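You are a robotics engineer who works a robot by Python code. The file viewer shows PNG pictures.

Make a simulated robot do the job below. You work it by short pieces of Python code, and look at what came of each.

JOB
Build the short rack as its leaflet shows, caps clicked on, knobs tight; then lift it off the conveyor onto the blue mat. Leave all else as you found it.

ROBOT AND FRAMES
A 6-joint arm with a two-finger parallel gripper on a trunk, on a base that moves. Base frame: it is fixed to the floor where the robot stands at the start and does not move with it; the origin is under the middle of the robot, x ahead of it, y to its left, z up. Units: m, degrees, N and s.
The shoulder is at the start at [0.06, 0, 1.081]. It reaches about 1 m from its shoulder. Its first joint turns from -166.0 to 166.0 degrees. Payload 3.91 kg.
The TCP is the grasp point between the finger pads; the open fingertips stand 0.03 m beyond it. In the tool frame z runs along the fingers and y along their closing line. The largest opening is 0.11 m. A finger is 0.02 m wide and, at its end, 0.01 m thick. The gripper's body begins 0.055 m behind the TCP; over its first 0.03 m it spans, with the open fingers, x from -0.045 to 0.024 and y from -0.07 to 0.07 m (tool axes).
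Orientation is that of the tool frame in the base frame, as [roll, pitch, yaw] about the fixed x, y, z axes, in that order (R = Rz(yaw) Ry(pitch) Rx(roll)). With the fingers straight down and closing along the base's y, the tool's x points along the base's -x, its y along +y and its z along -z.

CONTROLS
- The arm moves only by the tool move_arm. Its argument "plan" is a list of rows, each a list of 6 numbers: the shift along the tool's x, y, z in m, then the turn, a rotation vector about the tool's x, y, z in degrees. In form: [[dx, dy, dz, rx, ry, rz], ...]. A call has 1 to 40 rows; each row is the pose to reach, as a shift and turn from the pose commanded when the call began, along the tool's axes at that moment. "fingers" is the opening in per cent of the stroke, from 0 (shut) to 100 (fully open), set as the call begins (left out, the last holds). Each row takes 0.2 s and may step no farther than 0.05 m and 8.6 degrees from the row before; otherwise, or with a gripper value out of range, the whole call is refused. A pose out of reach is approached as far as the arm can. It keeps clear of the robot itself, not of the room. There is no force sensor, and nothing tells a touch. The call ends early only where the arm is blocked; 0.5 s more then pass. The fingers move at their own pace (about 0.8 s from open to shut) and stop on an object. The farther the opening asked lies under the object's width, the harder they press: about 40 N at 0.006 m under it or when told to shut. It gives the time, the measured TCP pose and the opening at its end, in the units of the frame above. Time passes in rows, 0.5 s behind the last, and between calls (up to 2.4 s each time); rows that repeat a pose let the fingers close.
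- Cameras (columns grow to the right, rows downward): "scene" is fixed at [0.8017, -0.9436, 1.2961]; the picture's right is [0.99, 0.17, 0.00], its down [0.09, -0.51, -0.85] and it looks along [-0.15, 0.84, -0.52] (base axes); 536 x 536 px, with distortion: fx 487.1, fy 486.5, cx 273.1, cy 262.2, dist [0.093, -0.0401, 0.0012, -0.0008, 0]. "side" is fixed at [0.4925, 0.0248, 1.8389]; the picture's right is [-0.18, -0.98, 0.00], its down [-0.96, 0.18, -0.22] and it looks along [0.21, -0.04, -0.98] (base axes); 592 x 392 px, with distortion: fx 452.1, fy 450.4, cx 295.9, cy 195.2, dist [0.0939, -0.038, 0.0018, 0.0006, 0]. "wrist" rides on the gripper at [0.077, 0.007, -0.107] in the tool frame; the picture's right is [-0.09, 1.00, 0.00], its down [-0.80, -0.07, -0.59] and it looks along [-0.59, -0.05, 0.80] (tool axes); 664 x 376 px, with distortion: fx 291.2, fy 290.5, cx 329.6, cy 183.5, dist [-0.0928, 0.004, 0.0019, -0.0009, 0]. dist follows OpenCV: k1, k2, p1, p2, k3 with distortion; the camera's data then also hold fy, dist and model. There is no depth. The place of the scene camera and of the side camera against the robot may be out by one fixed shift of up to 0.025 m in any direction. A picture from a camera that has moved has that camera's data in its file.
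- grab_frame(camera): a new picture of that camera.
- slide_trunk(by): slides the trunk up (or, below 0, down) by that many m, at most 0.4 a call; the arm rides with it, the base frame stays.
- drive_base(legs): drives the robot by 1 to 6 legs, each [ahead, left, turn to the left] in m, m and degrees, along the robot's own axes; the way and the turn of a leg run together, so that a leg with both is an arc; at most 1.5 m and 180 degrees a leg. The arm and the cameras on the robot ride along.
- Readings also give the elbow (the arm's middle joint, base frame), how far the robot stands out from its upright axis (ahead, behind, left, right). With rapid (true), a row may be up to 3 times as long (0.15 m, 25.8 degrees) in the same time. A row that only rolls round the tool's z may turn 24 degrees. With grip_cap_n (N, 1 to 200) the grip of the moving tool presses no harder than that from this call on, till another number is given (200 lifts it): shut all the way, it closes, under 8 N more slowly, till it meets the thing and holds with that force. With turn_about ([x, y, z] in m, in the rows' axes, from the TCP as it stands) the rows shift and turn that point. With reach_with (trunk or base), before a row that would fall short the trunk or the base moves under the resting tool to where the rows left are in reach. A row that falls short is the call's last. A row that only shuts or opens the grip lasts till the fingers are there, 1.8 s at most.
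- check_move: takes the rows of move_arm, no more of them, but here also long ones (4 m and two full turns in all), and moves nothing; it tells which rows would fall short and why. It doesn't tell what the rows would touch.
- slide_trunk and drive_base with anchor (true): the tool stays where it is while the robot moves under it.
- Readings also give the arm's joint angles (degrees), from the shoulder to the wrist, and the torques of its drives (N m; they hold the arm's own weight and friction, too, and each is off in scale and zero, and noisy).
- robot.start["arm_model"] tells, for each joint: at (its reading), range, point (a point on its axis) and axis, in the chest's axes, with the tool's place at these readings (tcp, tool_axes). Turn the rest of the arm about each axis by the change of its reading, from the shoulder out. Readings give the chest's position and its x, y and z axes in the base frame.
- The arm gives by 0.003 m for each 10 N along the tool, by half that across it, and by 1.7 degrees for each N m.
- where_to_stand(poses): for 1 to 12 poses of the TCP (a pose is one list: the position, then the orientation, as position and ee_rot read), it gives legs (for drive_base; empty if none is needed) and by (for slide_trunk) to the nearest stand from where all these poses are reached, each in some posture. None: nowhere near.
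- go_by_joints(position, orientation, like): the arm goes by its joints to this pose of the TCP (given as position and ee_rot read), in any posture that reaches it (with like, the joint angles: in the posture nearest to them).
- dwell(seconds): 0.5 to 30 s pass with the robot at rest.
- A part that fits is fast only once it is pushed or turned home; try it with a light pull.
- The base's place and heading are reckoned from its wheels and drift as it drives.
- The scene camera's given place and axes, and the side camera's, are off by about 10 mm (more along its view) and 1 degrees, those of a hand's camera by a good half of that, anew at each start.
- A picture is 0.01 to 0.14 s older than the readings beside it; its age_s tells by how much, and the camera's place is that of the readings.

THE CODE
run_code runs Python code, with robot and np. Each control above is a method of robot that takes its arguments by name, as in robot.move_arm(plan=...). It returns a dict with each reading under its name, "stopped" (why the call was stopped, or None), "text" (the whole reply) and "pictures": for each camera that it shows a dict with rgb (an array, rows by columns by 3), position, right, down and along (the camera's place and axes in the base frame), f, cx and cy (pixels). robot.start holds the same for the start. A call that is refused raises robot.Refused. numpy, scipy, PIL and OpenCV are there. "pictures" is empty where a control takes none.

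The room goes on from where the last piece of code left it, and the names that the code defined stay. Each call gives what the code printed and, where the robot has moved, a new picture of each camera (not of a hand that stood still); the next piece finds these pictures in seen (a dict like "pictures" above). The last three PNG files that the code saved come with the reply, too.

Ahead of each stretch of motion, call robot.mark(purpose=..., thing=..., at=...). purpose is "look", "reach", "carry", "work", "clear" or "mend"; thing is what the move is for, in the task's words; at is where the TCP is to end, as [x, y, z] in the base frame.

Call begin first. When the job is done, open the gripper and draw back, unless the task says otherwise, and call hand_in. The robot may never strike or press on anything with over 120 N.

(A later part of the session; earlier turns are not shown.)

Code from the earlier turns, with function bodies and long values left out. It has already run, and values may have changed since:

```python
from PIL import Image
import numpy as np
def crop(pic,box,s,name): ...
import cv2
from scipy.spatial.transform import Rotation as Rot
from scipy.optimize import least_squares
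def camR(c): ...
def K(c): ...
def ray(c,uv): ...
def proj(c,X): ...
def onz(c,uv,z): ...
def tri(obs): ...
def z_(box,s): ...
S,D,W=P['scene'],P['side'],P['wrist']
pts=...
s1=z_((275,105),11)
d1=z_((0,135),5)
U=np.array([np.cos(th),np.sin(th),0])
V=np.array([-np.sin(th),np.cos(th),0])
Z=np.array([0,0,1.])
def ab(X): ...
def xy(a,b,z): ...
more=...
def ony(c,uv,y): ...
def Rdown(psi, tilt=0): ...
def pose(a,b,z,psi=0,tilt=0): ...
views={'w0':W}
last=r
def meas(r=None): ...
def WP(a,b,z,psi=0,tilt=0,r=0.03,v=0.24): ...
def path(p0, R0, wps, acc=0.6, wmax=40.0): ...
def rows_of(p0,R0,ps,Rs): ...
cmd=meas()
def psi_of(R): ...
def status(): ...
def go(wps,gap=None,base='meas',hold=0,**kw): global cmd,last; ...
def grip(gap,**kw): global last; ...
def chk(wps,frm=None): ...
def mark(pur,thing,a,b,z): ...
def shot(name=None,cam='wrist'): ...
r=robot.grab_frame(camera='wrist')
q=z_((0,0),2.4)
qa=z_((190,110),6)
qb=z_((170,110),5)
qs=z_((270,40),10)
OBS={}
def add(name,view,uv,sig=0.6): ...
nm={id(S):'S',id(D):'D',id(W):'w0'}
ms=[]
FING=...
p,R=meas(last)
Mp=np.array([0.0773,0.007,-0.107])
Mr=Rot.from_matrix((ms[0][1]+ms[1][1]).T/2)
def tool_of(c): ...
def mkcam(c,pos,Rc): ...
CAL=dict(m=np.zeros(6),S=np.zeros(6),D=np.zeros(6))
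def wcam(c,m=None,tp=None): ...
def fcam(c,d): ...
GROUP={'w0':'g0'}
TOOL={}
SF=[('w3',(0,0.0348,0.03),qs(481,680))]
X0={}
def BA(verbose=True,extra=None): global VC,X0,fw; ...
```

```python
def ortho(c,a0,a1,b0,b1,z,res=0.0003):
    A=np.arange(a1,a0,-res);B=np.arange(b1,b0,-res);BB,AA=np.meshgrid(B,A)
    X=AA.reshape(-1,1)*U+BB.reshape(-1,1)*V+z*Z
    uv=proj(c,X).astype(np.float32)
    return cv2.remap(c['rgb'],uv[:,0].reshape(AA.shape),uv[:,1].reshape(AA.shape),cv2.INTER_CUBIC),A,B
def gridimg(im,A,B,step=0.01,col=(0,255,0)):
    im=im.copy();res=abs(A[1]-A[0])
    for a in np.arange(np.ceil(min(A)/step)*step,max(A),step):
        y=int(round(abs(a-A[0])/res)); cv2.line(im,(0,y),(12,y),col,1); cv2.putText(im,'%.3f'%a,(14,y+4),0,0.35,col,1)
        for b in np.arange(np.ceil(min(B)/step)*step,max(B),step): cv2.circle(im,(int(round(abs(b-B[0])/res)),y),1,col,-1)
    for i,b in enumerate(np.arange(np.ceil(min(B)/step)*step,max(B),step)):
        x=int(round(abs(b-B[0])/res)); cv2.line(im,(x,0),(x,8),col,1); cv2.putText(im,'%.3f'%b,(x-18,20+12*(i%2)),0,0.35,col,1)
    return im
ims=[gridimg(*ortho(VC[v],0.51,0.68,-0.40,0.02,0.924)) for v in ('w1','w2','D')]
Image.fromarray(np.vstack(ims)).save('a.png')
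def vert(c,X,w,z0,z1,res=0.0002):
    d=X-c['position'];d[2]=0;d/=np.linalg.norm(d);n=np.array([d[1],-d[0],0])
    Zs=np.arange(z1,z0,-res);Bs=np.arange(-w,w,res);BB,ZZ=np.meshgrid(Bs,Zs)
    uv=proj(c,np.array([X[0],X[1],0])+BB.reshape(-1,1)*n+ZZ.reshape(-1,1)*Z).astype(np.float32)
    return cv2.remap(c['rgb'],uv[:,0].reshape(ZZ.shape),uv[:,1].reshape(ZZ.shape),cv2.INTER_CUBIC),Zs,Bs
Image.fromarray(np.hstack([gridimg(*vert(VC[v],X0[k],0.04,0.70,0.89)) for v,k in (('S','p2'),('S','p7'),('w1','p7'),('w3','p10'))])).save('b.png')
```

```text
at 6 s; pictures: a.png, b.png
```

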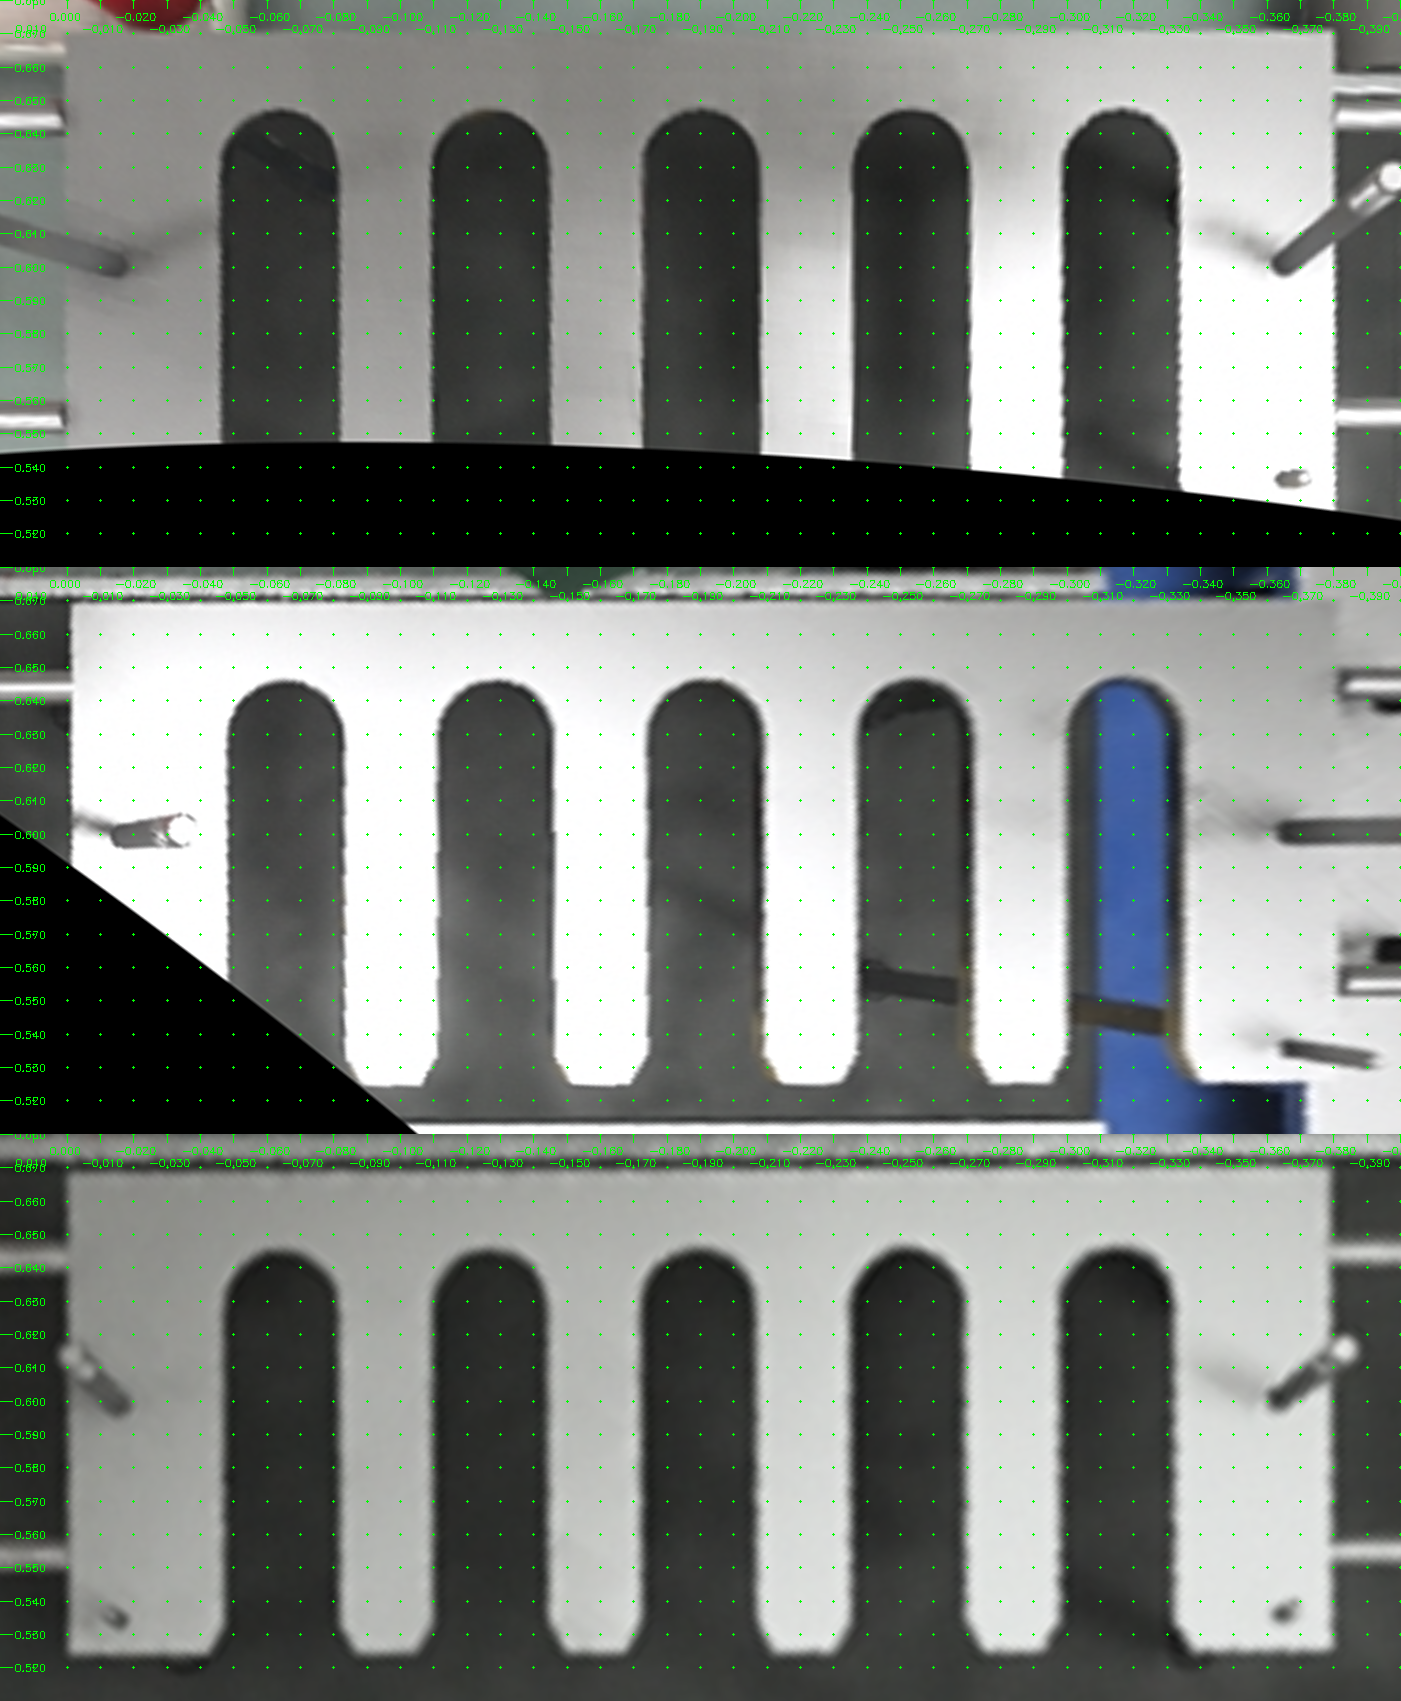

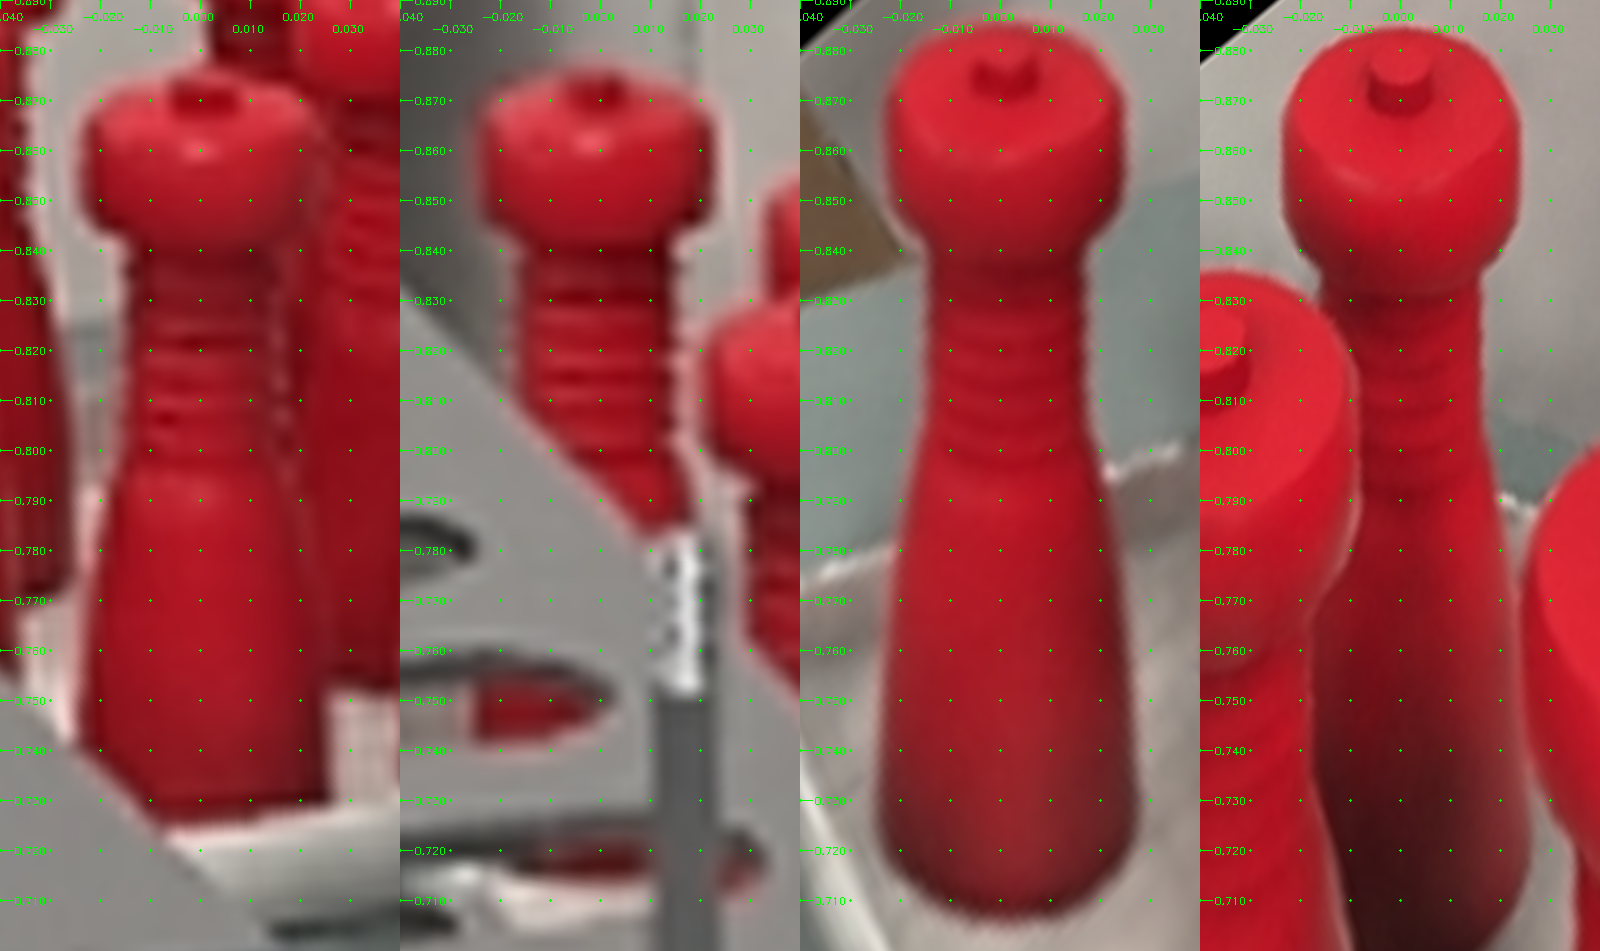

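```python
def blend(A,B,k): return (A[0]+(B[0]-A[0])*k, Rot.from_rotvec((B[1]*A[1].inv()).as_rotvec()*k)*A[1])
cmd=blend(blend(meas(),tool_of(views['w3']),0.5),cmd,0.2)
LOG=[]
def go(wps,gap=None,free=True,hold=0,**kw):
    global last,cmd
    p0,R0=cmd
    ps,Rs=path(p0,R0,wps)
    rows=rows_of(p0,R0,ps,Rs); rows+= [rows[-1]]*hold
    assert len(rows)<=40,len(rows)
    if gap is not None: kw['fingers']=float(np.clip(gap/0.11*100,0,100))
    last=robot.move_arm(plan=rows,**kw); cmd=(ps[-1],Rs[-1]); status(); LOG.append((cmd,last))
    if last['stopped']: print('STOPPED',last['text']); raise RuntimeError('stopped')
    if free: cmd=blend(cmd,meas(),0.25)
    return last
PIN={k:ab(X0[k]) for k in X0 if k[0]=='p' and k[1:].isdigit()}
a,b,_=PIN['p1']
mark('reach','first red pin',a,b,0.880)
go([WP(a,b,0.925,-60,r=0.025),WP(a,b,0.880,-60,v=0.12)])
w=shot('w4'); print(ab(tool_of(w)[0]))
print('nub',ab(onz(wcam(w),proj(wcam(w),X0['p1'])[0],0.874)),proj(wcam(w),X0['p1']))
crop(w,(190,60,470,260),5,'a.png')
```

```text
t 8.0 abz [0.7891 0.1258 0.8791] psi -60.1 lean(a,b) [ 0.1 -0. ] gap 0.0696 J [-19.8, 54.5, 0.0, 79.5, -0.2, 45.8, 80.2] stop None | err mm [ 1.1  0.8 -0.9] deg [-0.04 -0.14 -0.1 ] trunk 1.081
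[0.7885 0.1258 0.8795]
nub [0.7878 0.1254 0.874 ] [[315.8912 180.9768]]
at 8 s; pictures: scene, wrist, side, a.png
```

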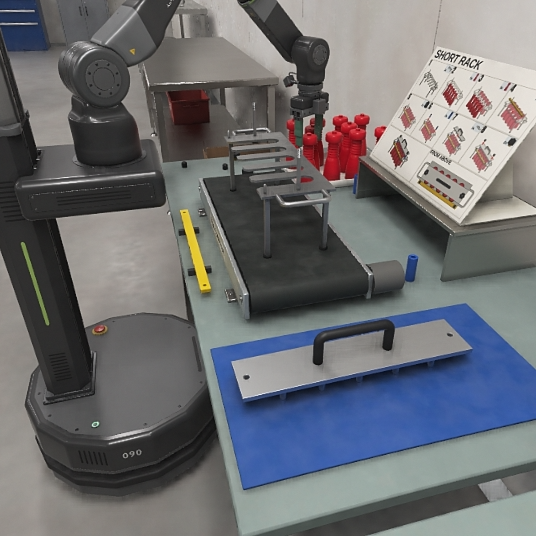

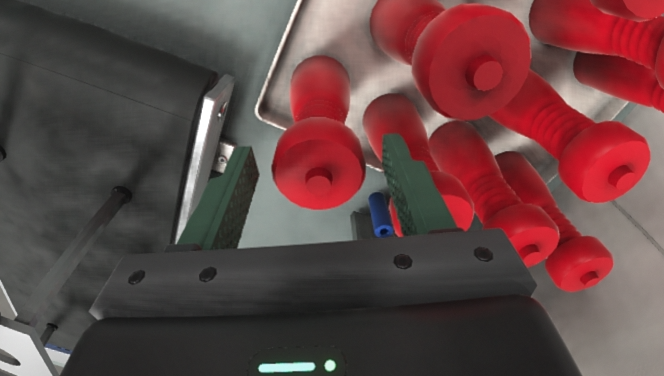

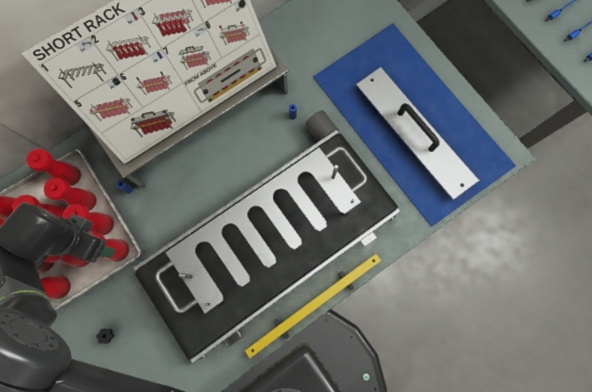

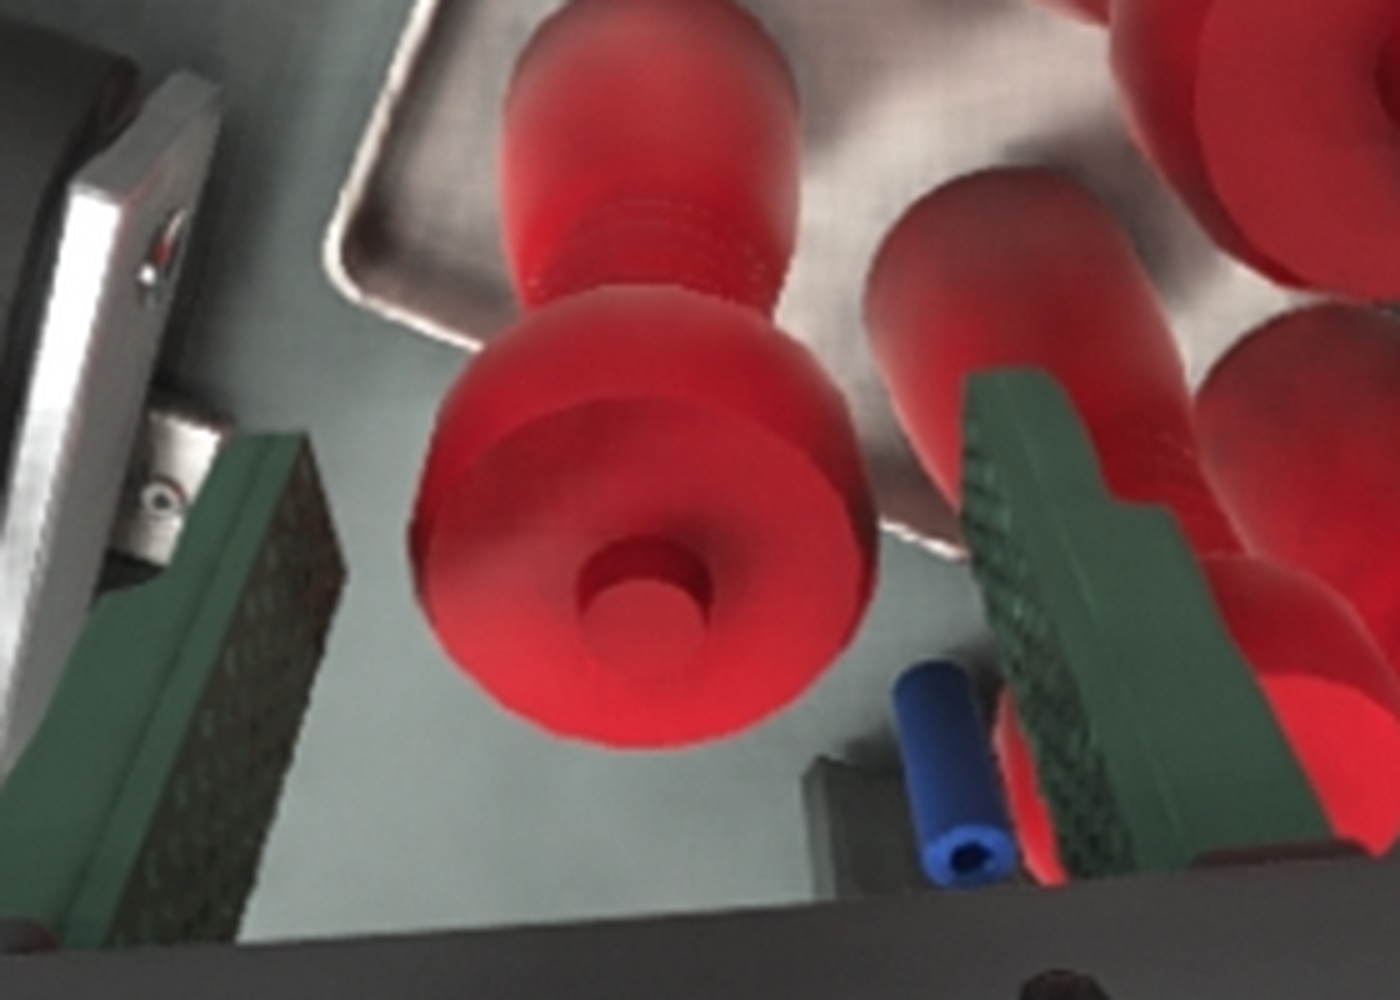

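```python
def patches(items,name,h=16,s=10,cols=5):
    # items: (label, picture, uv); red cross-hair ticks mark the given uv
    tiles=[]
    for lab,c,uv in items:
        g=(np.arange(2*h*s)-h*s+0.5)/s
        mx,my=np.meshgrid((uv[0]+g).astype(np.float32),(uv[1]+g).astype(np.float32))
        t=cv2.remap(c['rgb'],mx,my,cv2.INTER_CUBIC).astype(float)
        lo,hi=np.percentile(t,0.5),np.percentile(t,99.5); t=np.clip((t-lo)/(hi-lo+1e-6)*255,0,255).astype(np.uint8)
        cc=h*s; cv2.drawMarker(t,(cc,cc),(0,255,0),cv2.MARKER_CROSS,10,1); cv2.putText(t,lab,(3,14),0,0.5,(0,255,255),1)
        tiles.append(t)
    while len(tiles)%cols: tiles.append(np.zeros_like(tiles[0]))
    Image.fromarray(np.vstack([np.hstack(tiles[i:i+cols]) for i in range(0,len(tiles),cols)])).save(name)
for k,uv in dict(p1=(318.6,185.2),p5=(488,76),p6=(626,181),p3=(535,249),p4=(588,275),spacerF=(383.2,230.6)).items(): add(k,'w4',uv,0.7)
its=[(k+' '+v,views[v],OBS[k][v][0]) for v in ('w4','w3','w2') for k in OBS if v in OBS[k] and (k in PIN or k=='spacerF')]
patches(its,'a.png')
```

```text
at 8 s; pictures: a.png
```

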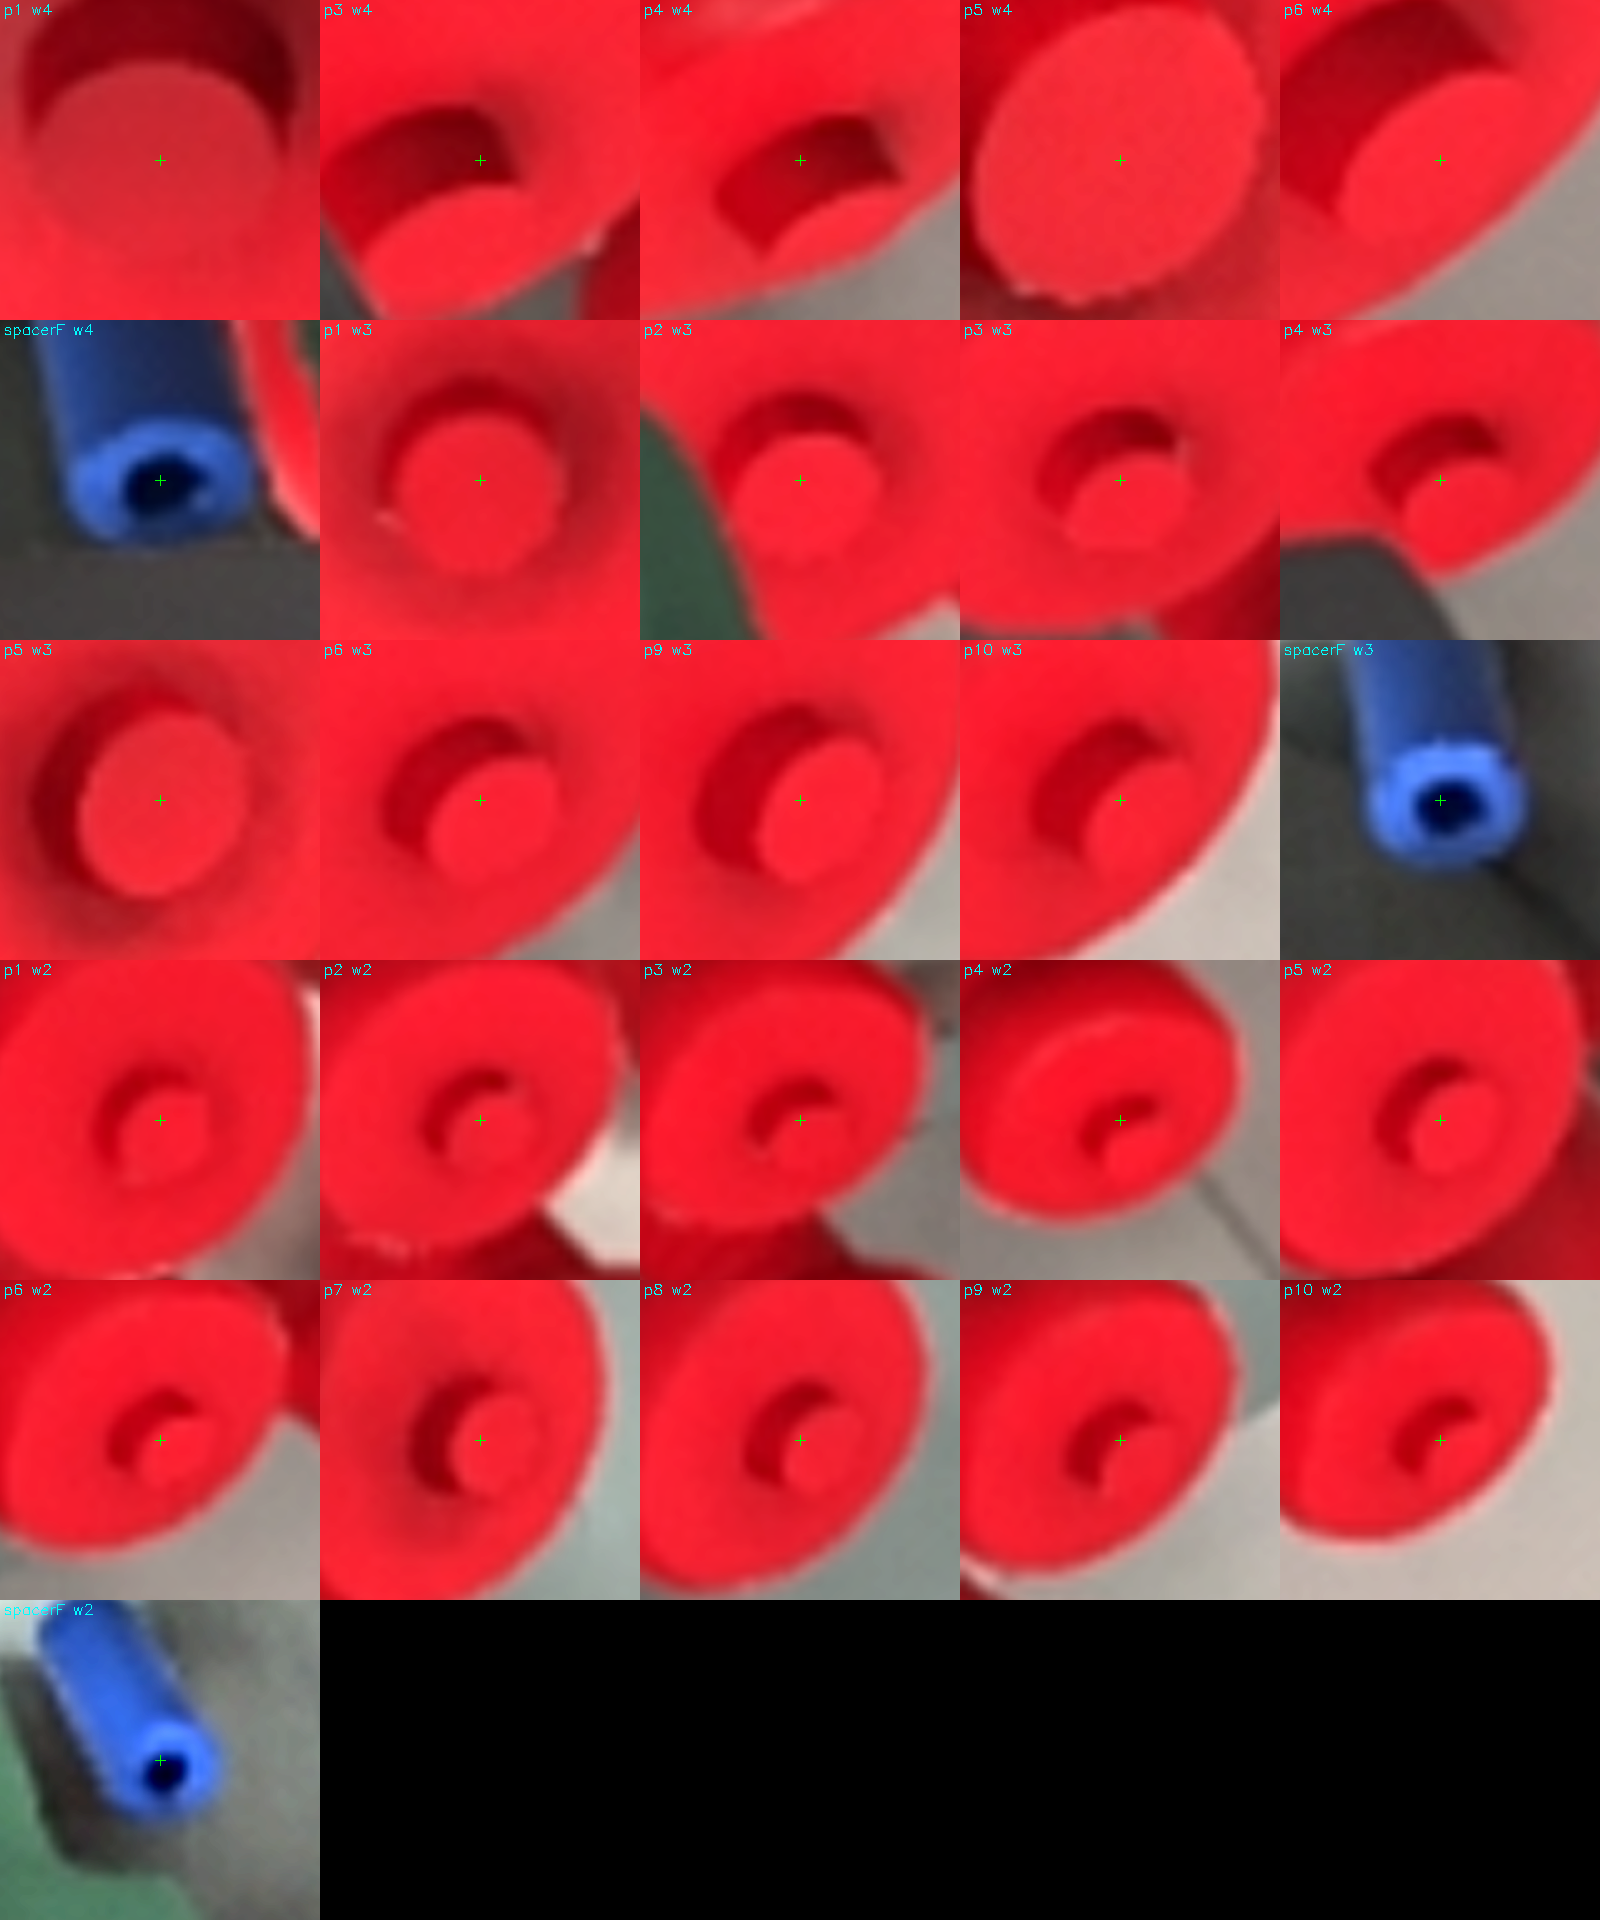

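```python
def nudge(k,v,dx,dy,sig=None):
    uv,s=OBS[k][v]; OBS[k][v]=(uv+np.array([dx,dy]),sig or s)
for (k,v),d in {('p1','w4'):(-.3,.1),('p3','w4'):(-3.2,7.4),('p4','w4'):(3.5,6.5),('p5','w4'):(-.4,-.7),('p6','w4'):(-.7,-.2),('spacerF','w4'):(0,.2),
 ('p1','w3'):(.1,1.2),('p2','w3'):(.7,1.5),('p3','w3'):(.9,2),('p4','w3'):(1.8,2.2),('p5','w3'):(.4,.4),('p6','w3'):(1.3,2),('p9','w3'):(2,1),('p10','w3'):(1.8,1.8),('spacerF','w3'):(.6,.3),
 ('p1','w2'):(.4,1.3),('p2','w2'):(1,1),('p3','w2'):(1,1.8),('p4','w2'):(1.8,2.7),('p5','w2'):(1.4,.6),('p6','w2'):(1.3,1.1),('p7','w2'):(1.7,.3),('p8','w2'):(1.9,.9),('p9','w2'):(1.6,1.8),('p10','w2'):(1.6,1.8),('spacerF','w2'):(.4,1.1)}.items(): nudge(k,v,*d)
its=[(k+' '+v,views[v],OBS[k][v][0]) for v in ('w1','w2','w3') for k in OBS if v in OBS[k] and (v=='w1' or not(k in PIN or k=='spacerF'))]
patches(its,'a.png',h=12,s=10,cols=7)
its=[(k+' '+v,views[v],OBS[k][v][0]) for v in ('S','D') for k in OBS if v in OBS[k] and (k in PIN or k[:3] in('rod','pin','rac','spa','cap'))]
patches(its,'b.png',h=10,s=12,cols=7)
```

```text
at 8 s; pictures: a.png, b.png
```

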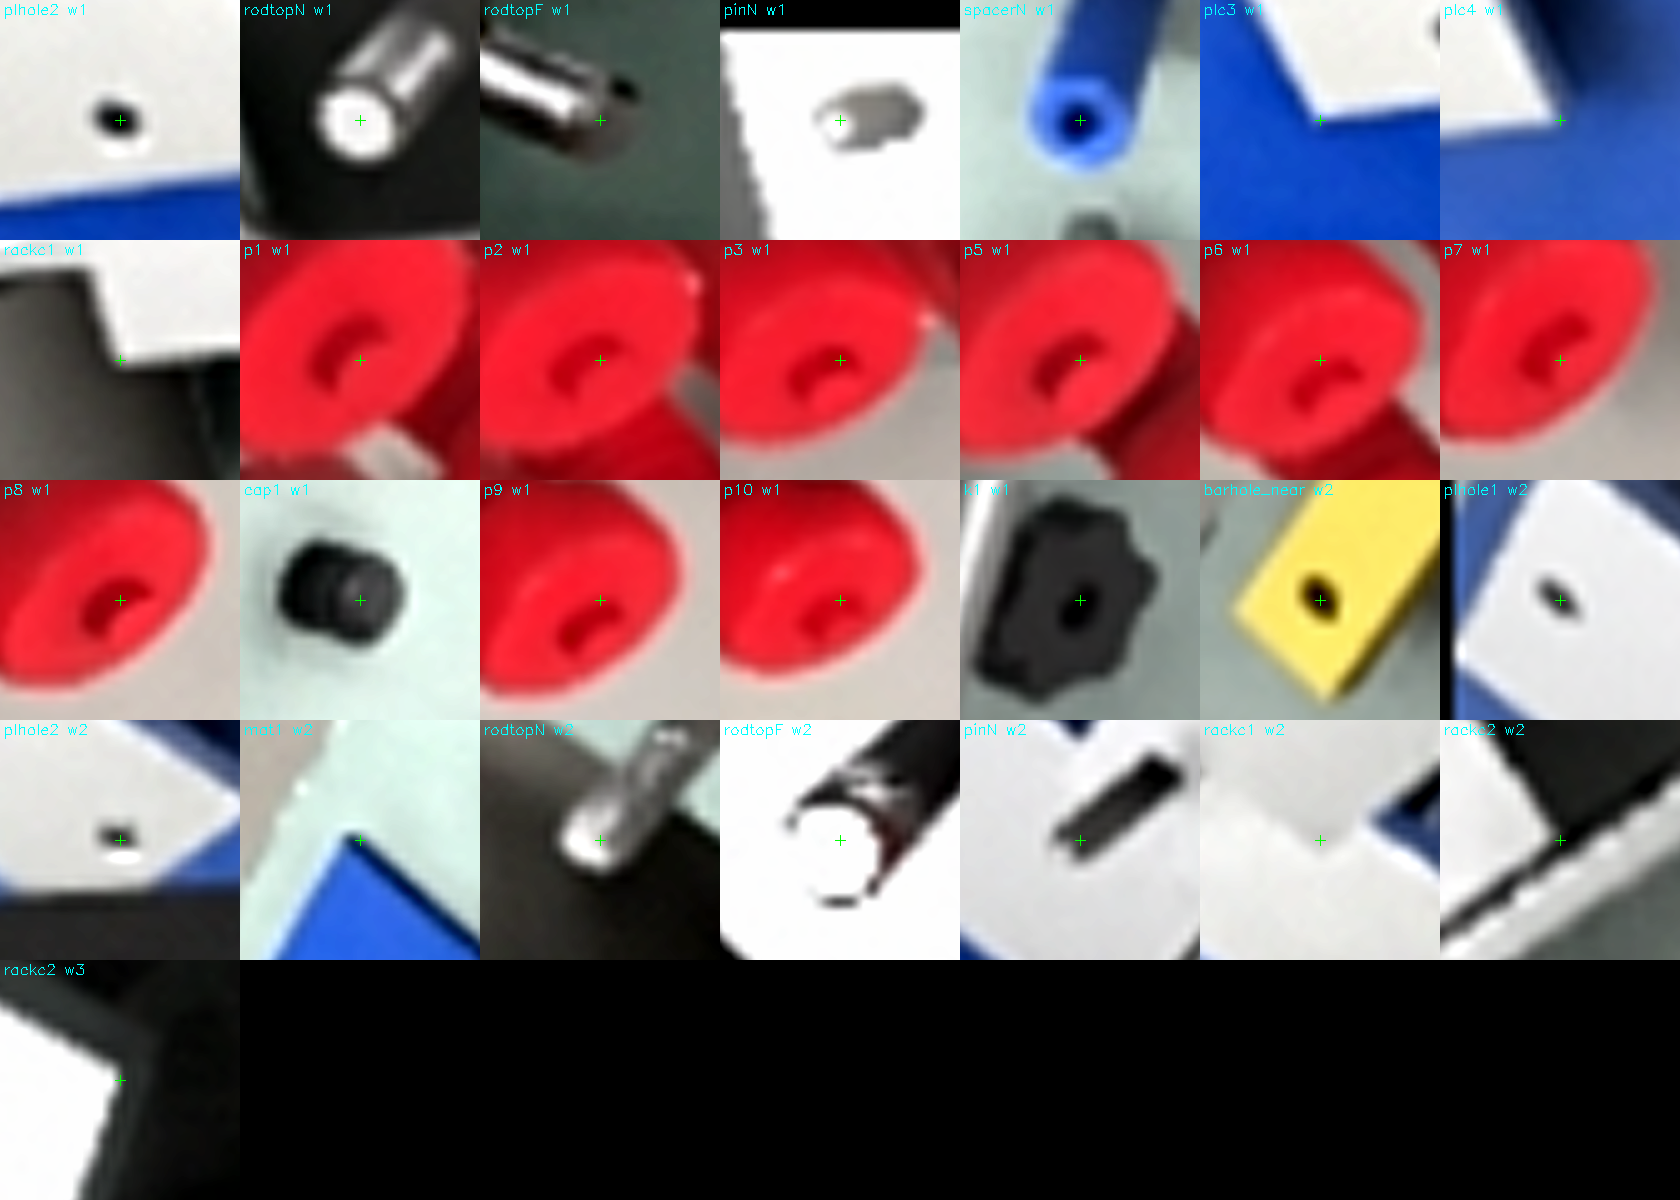

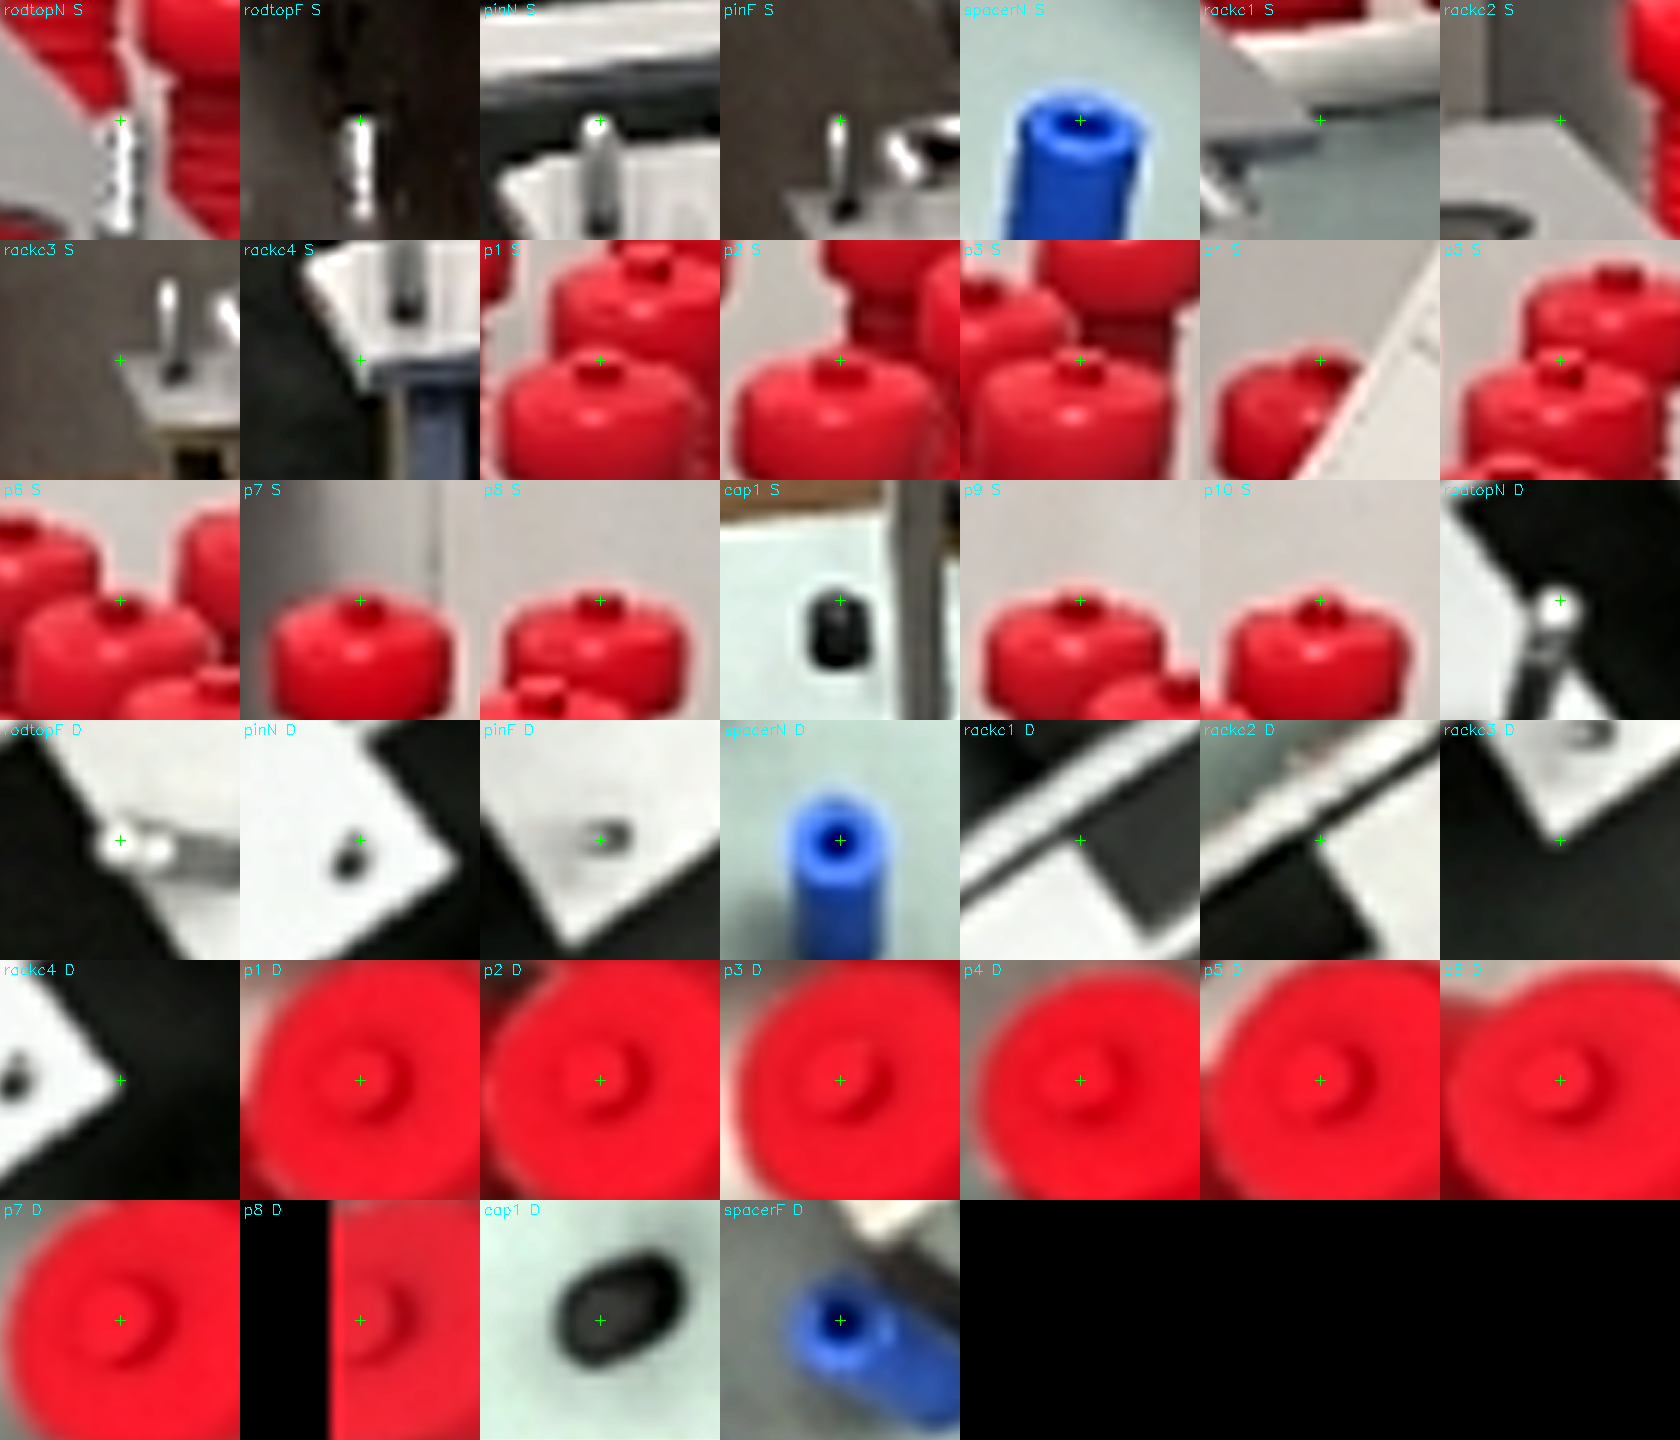

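```python
for (k,v),d in {('p1','w1'):(.6,1),('p2','w1'):(.3,2.2),('p3','w1'):(-.2,3),('p5','w1'):(.5,2),('p6','w1'):(1.8,4),('p7','w1'):(1.5,.6),('p8','w1'):(.9,2),('p9','w1'):(.3,4),('p10','w1'):(.4,3.6),
 ('rackc1','w1'):(0,.7),('rodtopN','w1'):(-.2,.3),('rodtopF','w1'):(.8,.5),('pinN','w1'):(-.8,.2),('rodtopN','w2'):(-1,.3),('rodtopF','w2'):(-.8,1.2),('pinN','w2'):(-1.8,1),('mat1','w2'):(-1.2,-.5),('rackc2','w3'):(.2,-.8),('rackc1','w2'):(.3,.5),
 ('rodtopN','D'):(-.3,.6),('rodtopF','D'):(0,.3),('pinF','D'):(-1.2,-.1),('rackc4','S'):(.3,.3),('rackc1','S'):(0,.6),('rackc3','S'):(-.2,-.4),('rackc3','D'):(-.3,.3)}.items(): nudge(k,v,*d)
for k in PIN:
    nudge(k,'S',0,-.4)
    if 'D' in OBS[k]: nudge(k,'D',-.5,-.3)
    if 'w1' in OBS[k]: nudge(k,'w1',0,0,1.2)
TOOL['w4']=blend(tool_of(views['w4']),meas(),0.5)
def extra(X):
    z=np.array([X[k][2] for k in PIN]); zr=np.array([X[k][2] for k in('rackc1','rackc2','rackc3','rackc4')])
    return np.r_[(z-z.mean())/0.0003,(zr-zr.mean())/0.0003,(X['rodtopN'][2]-X['rodtopF'][2])/0.0003,(X['pinN'][2]-X['pinF'][2])/0.0003,(X['spacerN'][2]-X['spacerF'][2])/0.0003]
BA(extra=extra)
PIN={k:ab(X0[k]) for k in PIN}; print('cmd',ab(cmd[0]))
```

```text
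cost 22.509038005592615 180 mount [ 5.1773  3.3292 -0.5738] [-1.0764 -0.4247 -0.0946] sd [0.4844 0.4009 0.8179] [0.1057 0.1492 0.1301] fing [-0.0765 -0.0003]
S [-0.0003  0.0141 -0.0094] [-0.2142  0.107   0.1332] D [-0.0218  0.0179 -0.0053] [-0.053  -0.2755  0.3668] g [ 0.0011 -0.0007  0.0027]
barhole_near [ 0.4091 -0.3632  0.7391] [1.5 1.5 1.8] {'S': 0.2, 'D': 0.1, 'w0': 0.5, 'w2': 0.4}
barhole_far [ 0.4083 -0.0132  0.7394] [1.4 1.7 2.3] {'S': 0.4, 'D': 0.1, 'w0': 0.2}
plhole1 [ 0.4326 -0.6481  0.7528] [2.  1.9 1.7] {'S': 0.1, 'D': 0.2, 'w0': 0.3, 'w2': 0.2}
plhole2 [ 0.7819 -0.64    0.7535] [2.1 1.7 1.8] {'S': 0.2, 'D': 0.2, 'w1': 0.4, 'w2': 0.3}
mat1 [ 0.3935 -0.5343  0.7198] [1.8 1.8 1.8] {'S': 0.1, 'D': 0.8, 'w0': 0.6, 'w2': 0.3}
mat2 [ 0.3948 -0.8017  0.7186] [2.4 2.5 2.3] {'S': 0.1, 'D': 0.2}
mat3 [ 0.8898 -0.5337  0.7229] [2.2 2.  2.2] {'S': 0.1, 'D': 0.1}
rodtopN [ 0.6001 -0.3656  1.0037] [1.  0.9 1.1] {'S': 0.6, 'D': 0.4, 'w1': 0.2, 'w2': 0.1}
rodtopF [ 0.5992 -0.0164  1.0037] [0.6 0.7 1.1] {'S': 0.3, 'D': 0.5, 'w1': 0.1, 'w2': 0.3}
pinN [ 0.5353 -0.3661  0.9426] [1.1 1.  1.3] {'S': 0.1, 'D': 0.5, 'w1': 0.3, 'w2': 0.1}
pinF [ 0.5347 -0.0151  0.9426] [1.1 1.4 1.3] {'S': 0.1, 'D': 0.1}
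spacerN [ 0.8307 -0.4244  0.7742] [1.7 1.4 1.6] {'S': 0.2, 'D': 0.2, 'w1': 0.4}
plc1 [ 0.4172 -0.6082  0.7524] [2.  1.9 1.9] {'S': 0.1, 'D': 0.2, 'w0': 0.2}
plc2 [ 0.4182 -0.6886  0.7526] [2.1 2.  1.9] {'S': 0.2, 'D': 0.3, 'w0': 0.1}
plc3 [ 0.7984 -0.6795  0.7521] [2.3 1.8 1.9] {'S': 0.0, 'D': 0.3, 'w1': 0.3}
plc4 [ 0.7966 -0.6     0.7523] [2.1 1.7 1.9] {'S': 0.0, 'D': 0.1, 'w1': 0.1}
rackc1 [ 0.67   -0.3808  0.9238] [1.2 1.  1.1] {'S': 0.1, 'D': 0.7, 'w1': 0.9, 'w2': 0.6}
rackc2 [ 0.6696 -0.0012  0.9238] [0.6 0.7 1.1] {'S': 0.2, 'D': 0.5, 'w2': 0.1, 'w3': 0.1}
rackc3 [ 0.5241 -0.0011  0.9239] [1.2 1.4 1.1] {'S': 0.5, 'D': 0.3}
rackc4 [ 0.5253 -0.3814  0.9238] [1.4 1.5 1.1] {'S': 0.3, 'D': 0.4}
p1 [0.7891 0.1245 0.875 ] [0.7 0.5 1.1] {'S': 0.2, 'D': 0.1, 'w1': 0.4, 'w2': 0.6, 'w3': 0.4, 'w4': 0.3}
p2 [0.8643 0.122  0.8751] [0.9 0.7 1.1] {'S': 0.1, 'D': 0.2, 'w1': 0.3, 'w2': 0.1, 'w3': 0.1}
p3 [0.9393 0.1274 0.875 ] [1.1 0.7 1.1] {'S': 0.1, 'D': 0.0, 'w1': 0.2, 'w2': 0.3, 'w3': 0.3, 'w4': 0.3}
p4 [1.0186 0.1248 0.8751] [1.3 0.9 1.1] {'S': 0.2, 'D': 0.2, 'w2': 0.3, 'w3': 0.4, 'w4': 0.2}
p5 [0.8278 0.2014 0.8751] [0.8 0.6 1.1] {'S': 0.2, 'D': 0.1, 'w1': 0.1, 'w2': 0.1, 'w3': 0.1, 'w4': 0.0}
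p6 [0.9427 0.197  0.8751] [1.1 0.8 1.1] {'S': 0.1, 'D': 0.0, 'w1': 0.1, 'w2': 0.1, 'w3': 0.2, 'w4': 0.3}
p7 [0.7929 0.2777 0.8751] [1.  1.2 1.2] {'S': 0.3, 'D': 0.3, 'w1': 0.4, 'w2': 0.3}
p8 [0.8694 0.2768 0.8751] [1.1 1.2 1.2] {'S': 0.1, 'D': 0.0, 'w1': 0.1, 'w2': 0.1}
cap1 [0.5755 0.3218 0.7336] [1.4 2.2 2.8] {'S': 0.4, 'D': 0.3, 'w1': 0.7}
p9 [0.945  0.2748 0.8751] [1.2 1.2 1.2] {'S': 0.1, 'w1': 0.1, 'w2': 0.2, 'w3': 0.1}
p10 [1.0161 0.2685 0.8751] [1.4 1.3 1.2] {'S': 0.5, 'w1': 0.7, 'w2': 0.3, 'w3': 0.1}
spacerF [0.9057 0.0263 0.7742] [1.2 0.8 1.6] {'D': 0.4, 'w2': 0.3, 'w3': 0.5, 'w4': 0.2}
k1 [0.6308 0.2394 0.744 ] [1.4 2.6 4. ] {'D': 0.3, 'w1': 0.4}
cmd [0.7882 0.1252 0.8798]
at 8 s; pictures: none, as the robot has not moved
```

```python
SLOT=[-0.1910+0.063*k for k in (2,1,0,-1,-2)]
mark('reach','first red pin',*PIN['p1'][:2],0.880)
grip(0.043)
shot('w5')
mark('carry','first red pin',0.495,SLOT[0],0.965)
a,b,_=ab(cmd[0])
go([WP(a,b,0.972,-60,r=0.05,v=0.2),WP(0.485,0.115,0.972,-60,r=0.09),WP(0.485,SLOT[0],0.966,-60,r=0.012),WP(0.495,SLOT[0],0.966,-60,v=0.06)])
w=shot('w6'); TOOL['w6']=blend(tool_of(w),meas(),0.5)
crop(w,(130,0,530,260),4,'a.png'); crop(seen['scene'],(170,50,350,260),6,'b.png')
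```

```text
t 8.9 abz [0.7887 0.1249 0.8797] psi -60.1 lean(a,b) [ 0.  -0.1] gap 0.0475 J [-19.7, 54.5, 0.0, 79.4, -0.2, 46.0, 80.2] stop None | err mm [ 0.4 -0.3 -0.1] deg [-0.08 -0.02 -0.08] trunk 1.081
t 12.0 abz [ 0.4939 -0.0646  0.9648] psi -60.1 lean(a,b) [-0. -0.] gap 0.0475 J [0.1, 19.4, 0.0, 129.1, -0.3, 31.4, 60.4] stop None | err mm [-1.1  0.4 -1.2] deg [-0.   0.  -0.1] trunk 1.0804
at 12 s; pictures: scene, wrist, side, a.png, b.png
```

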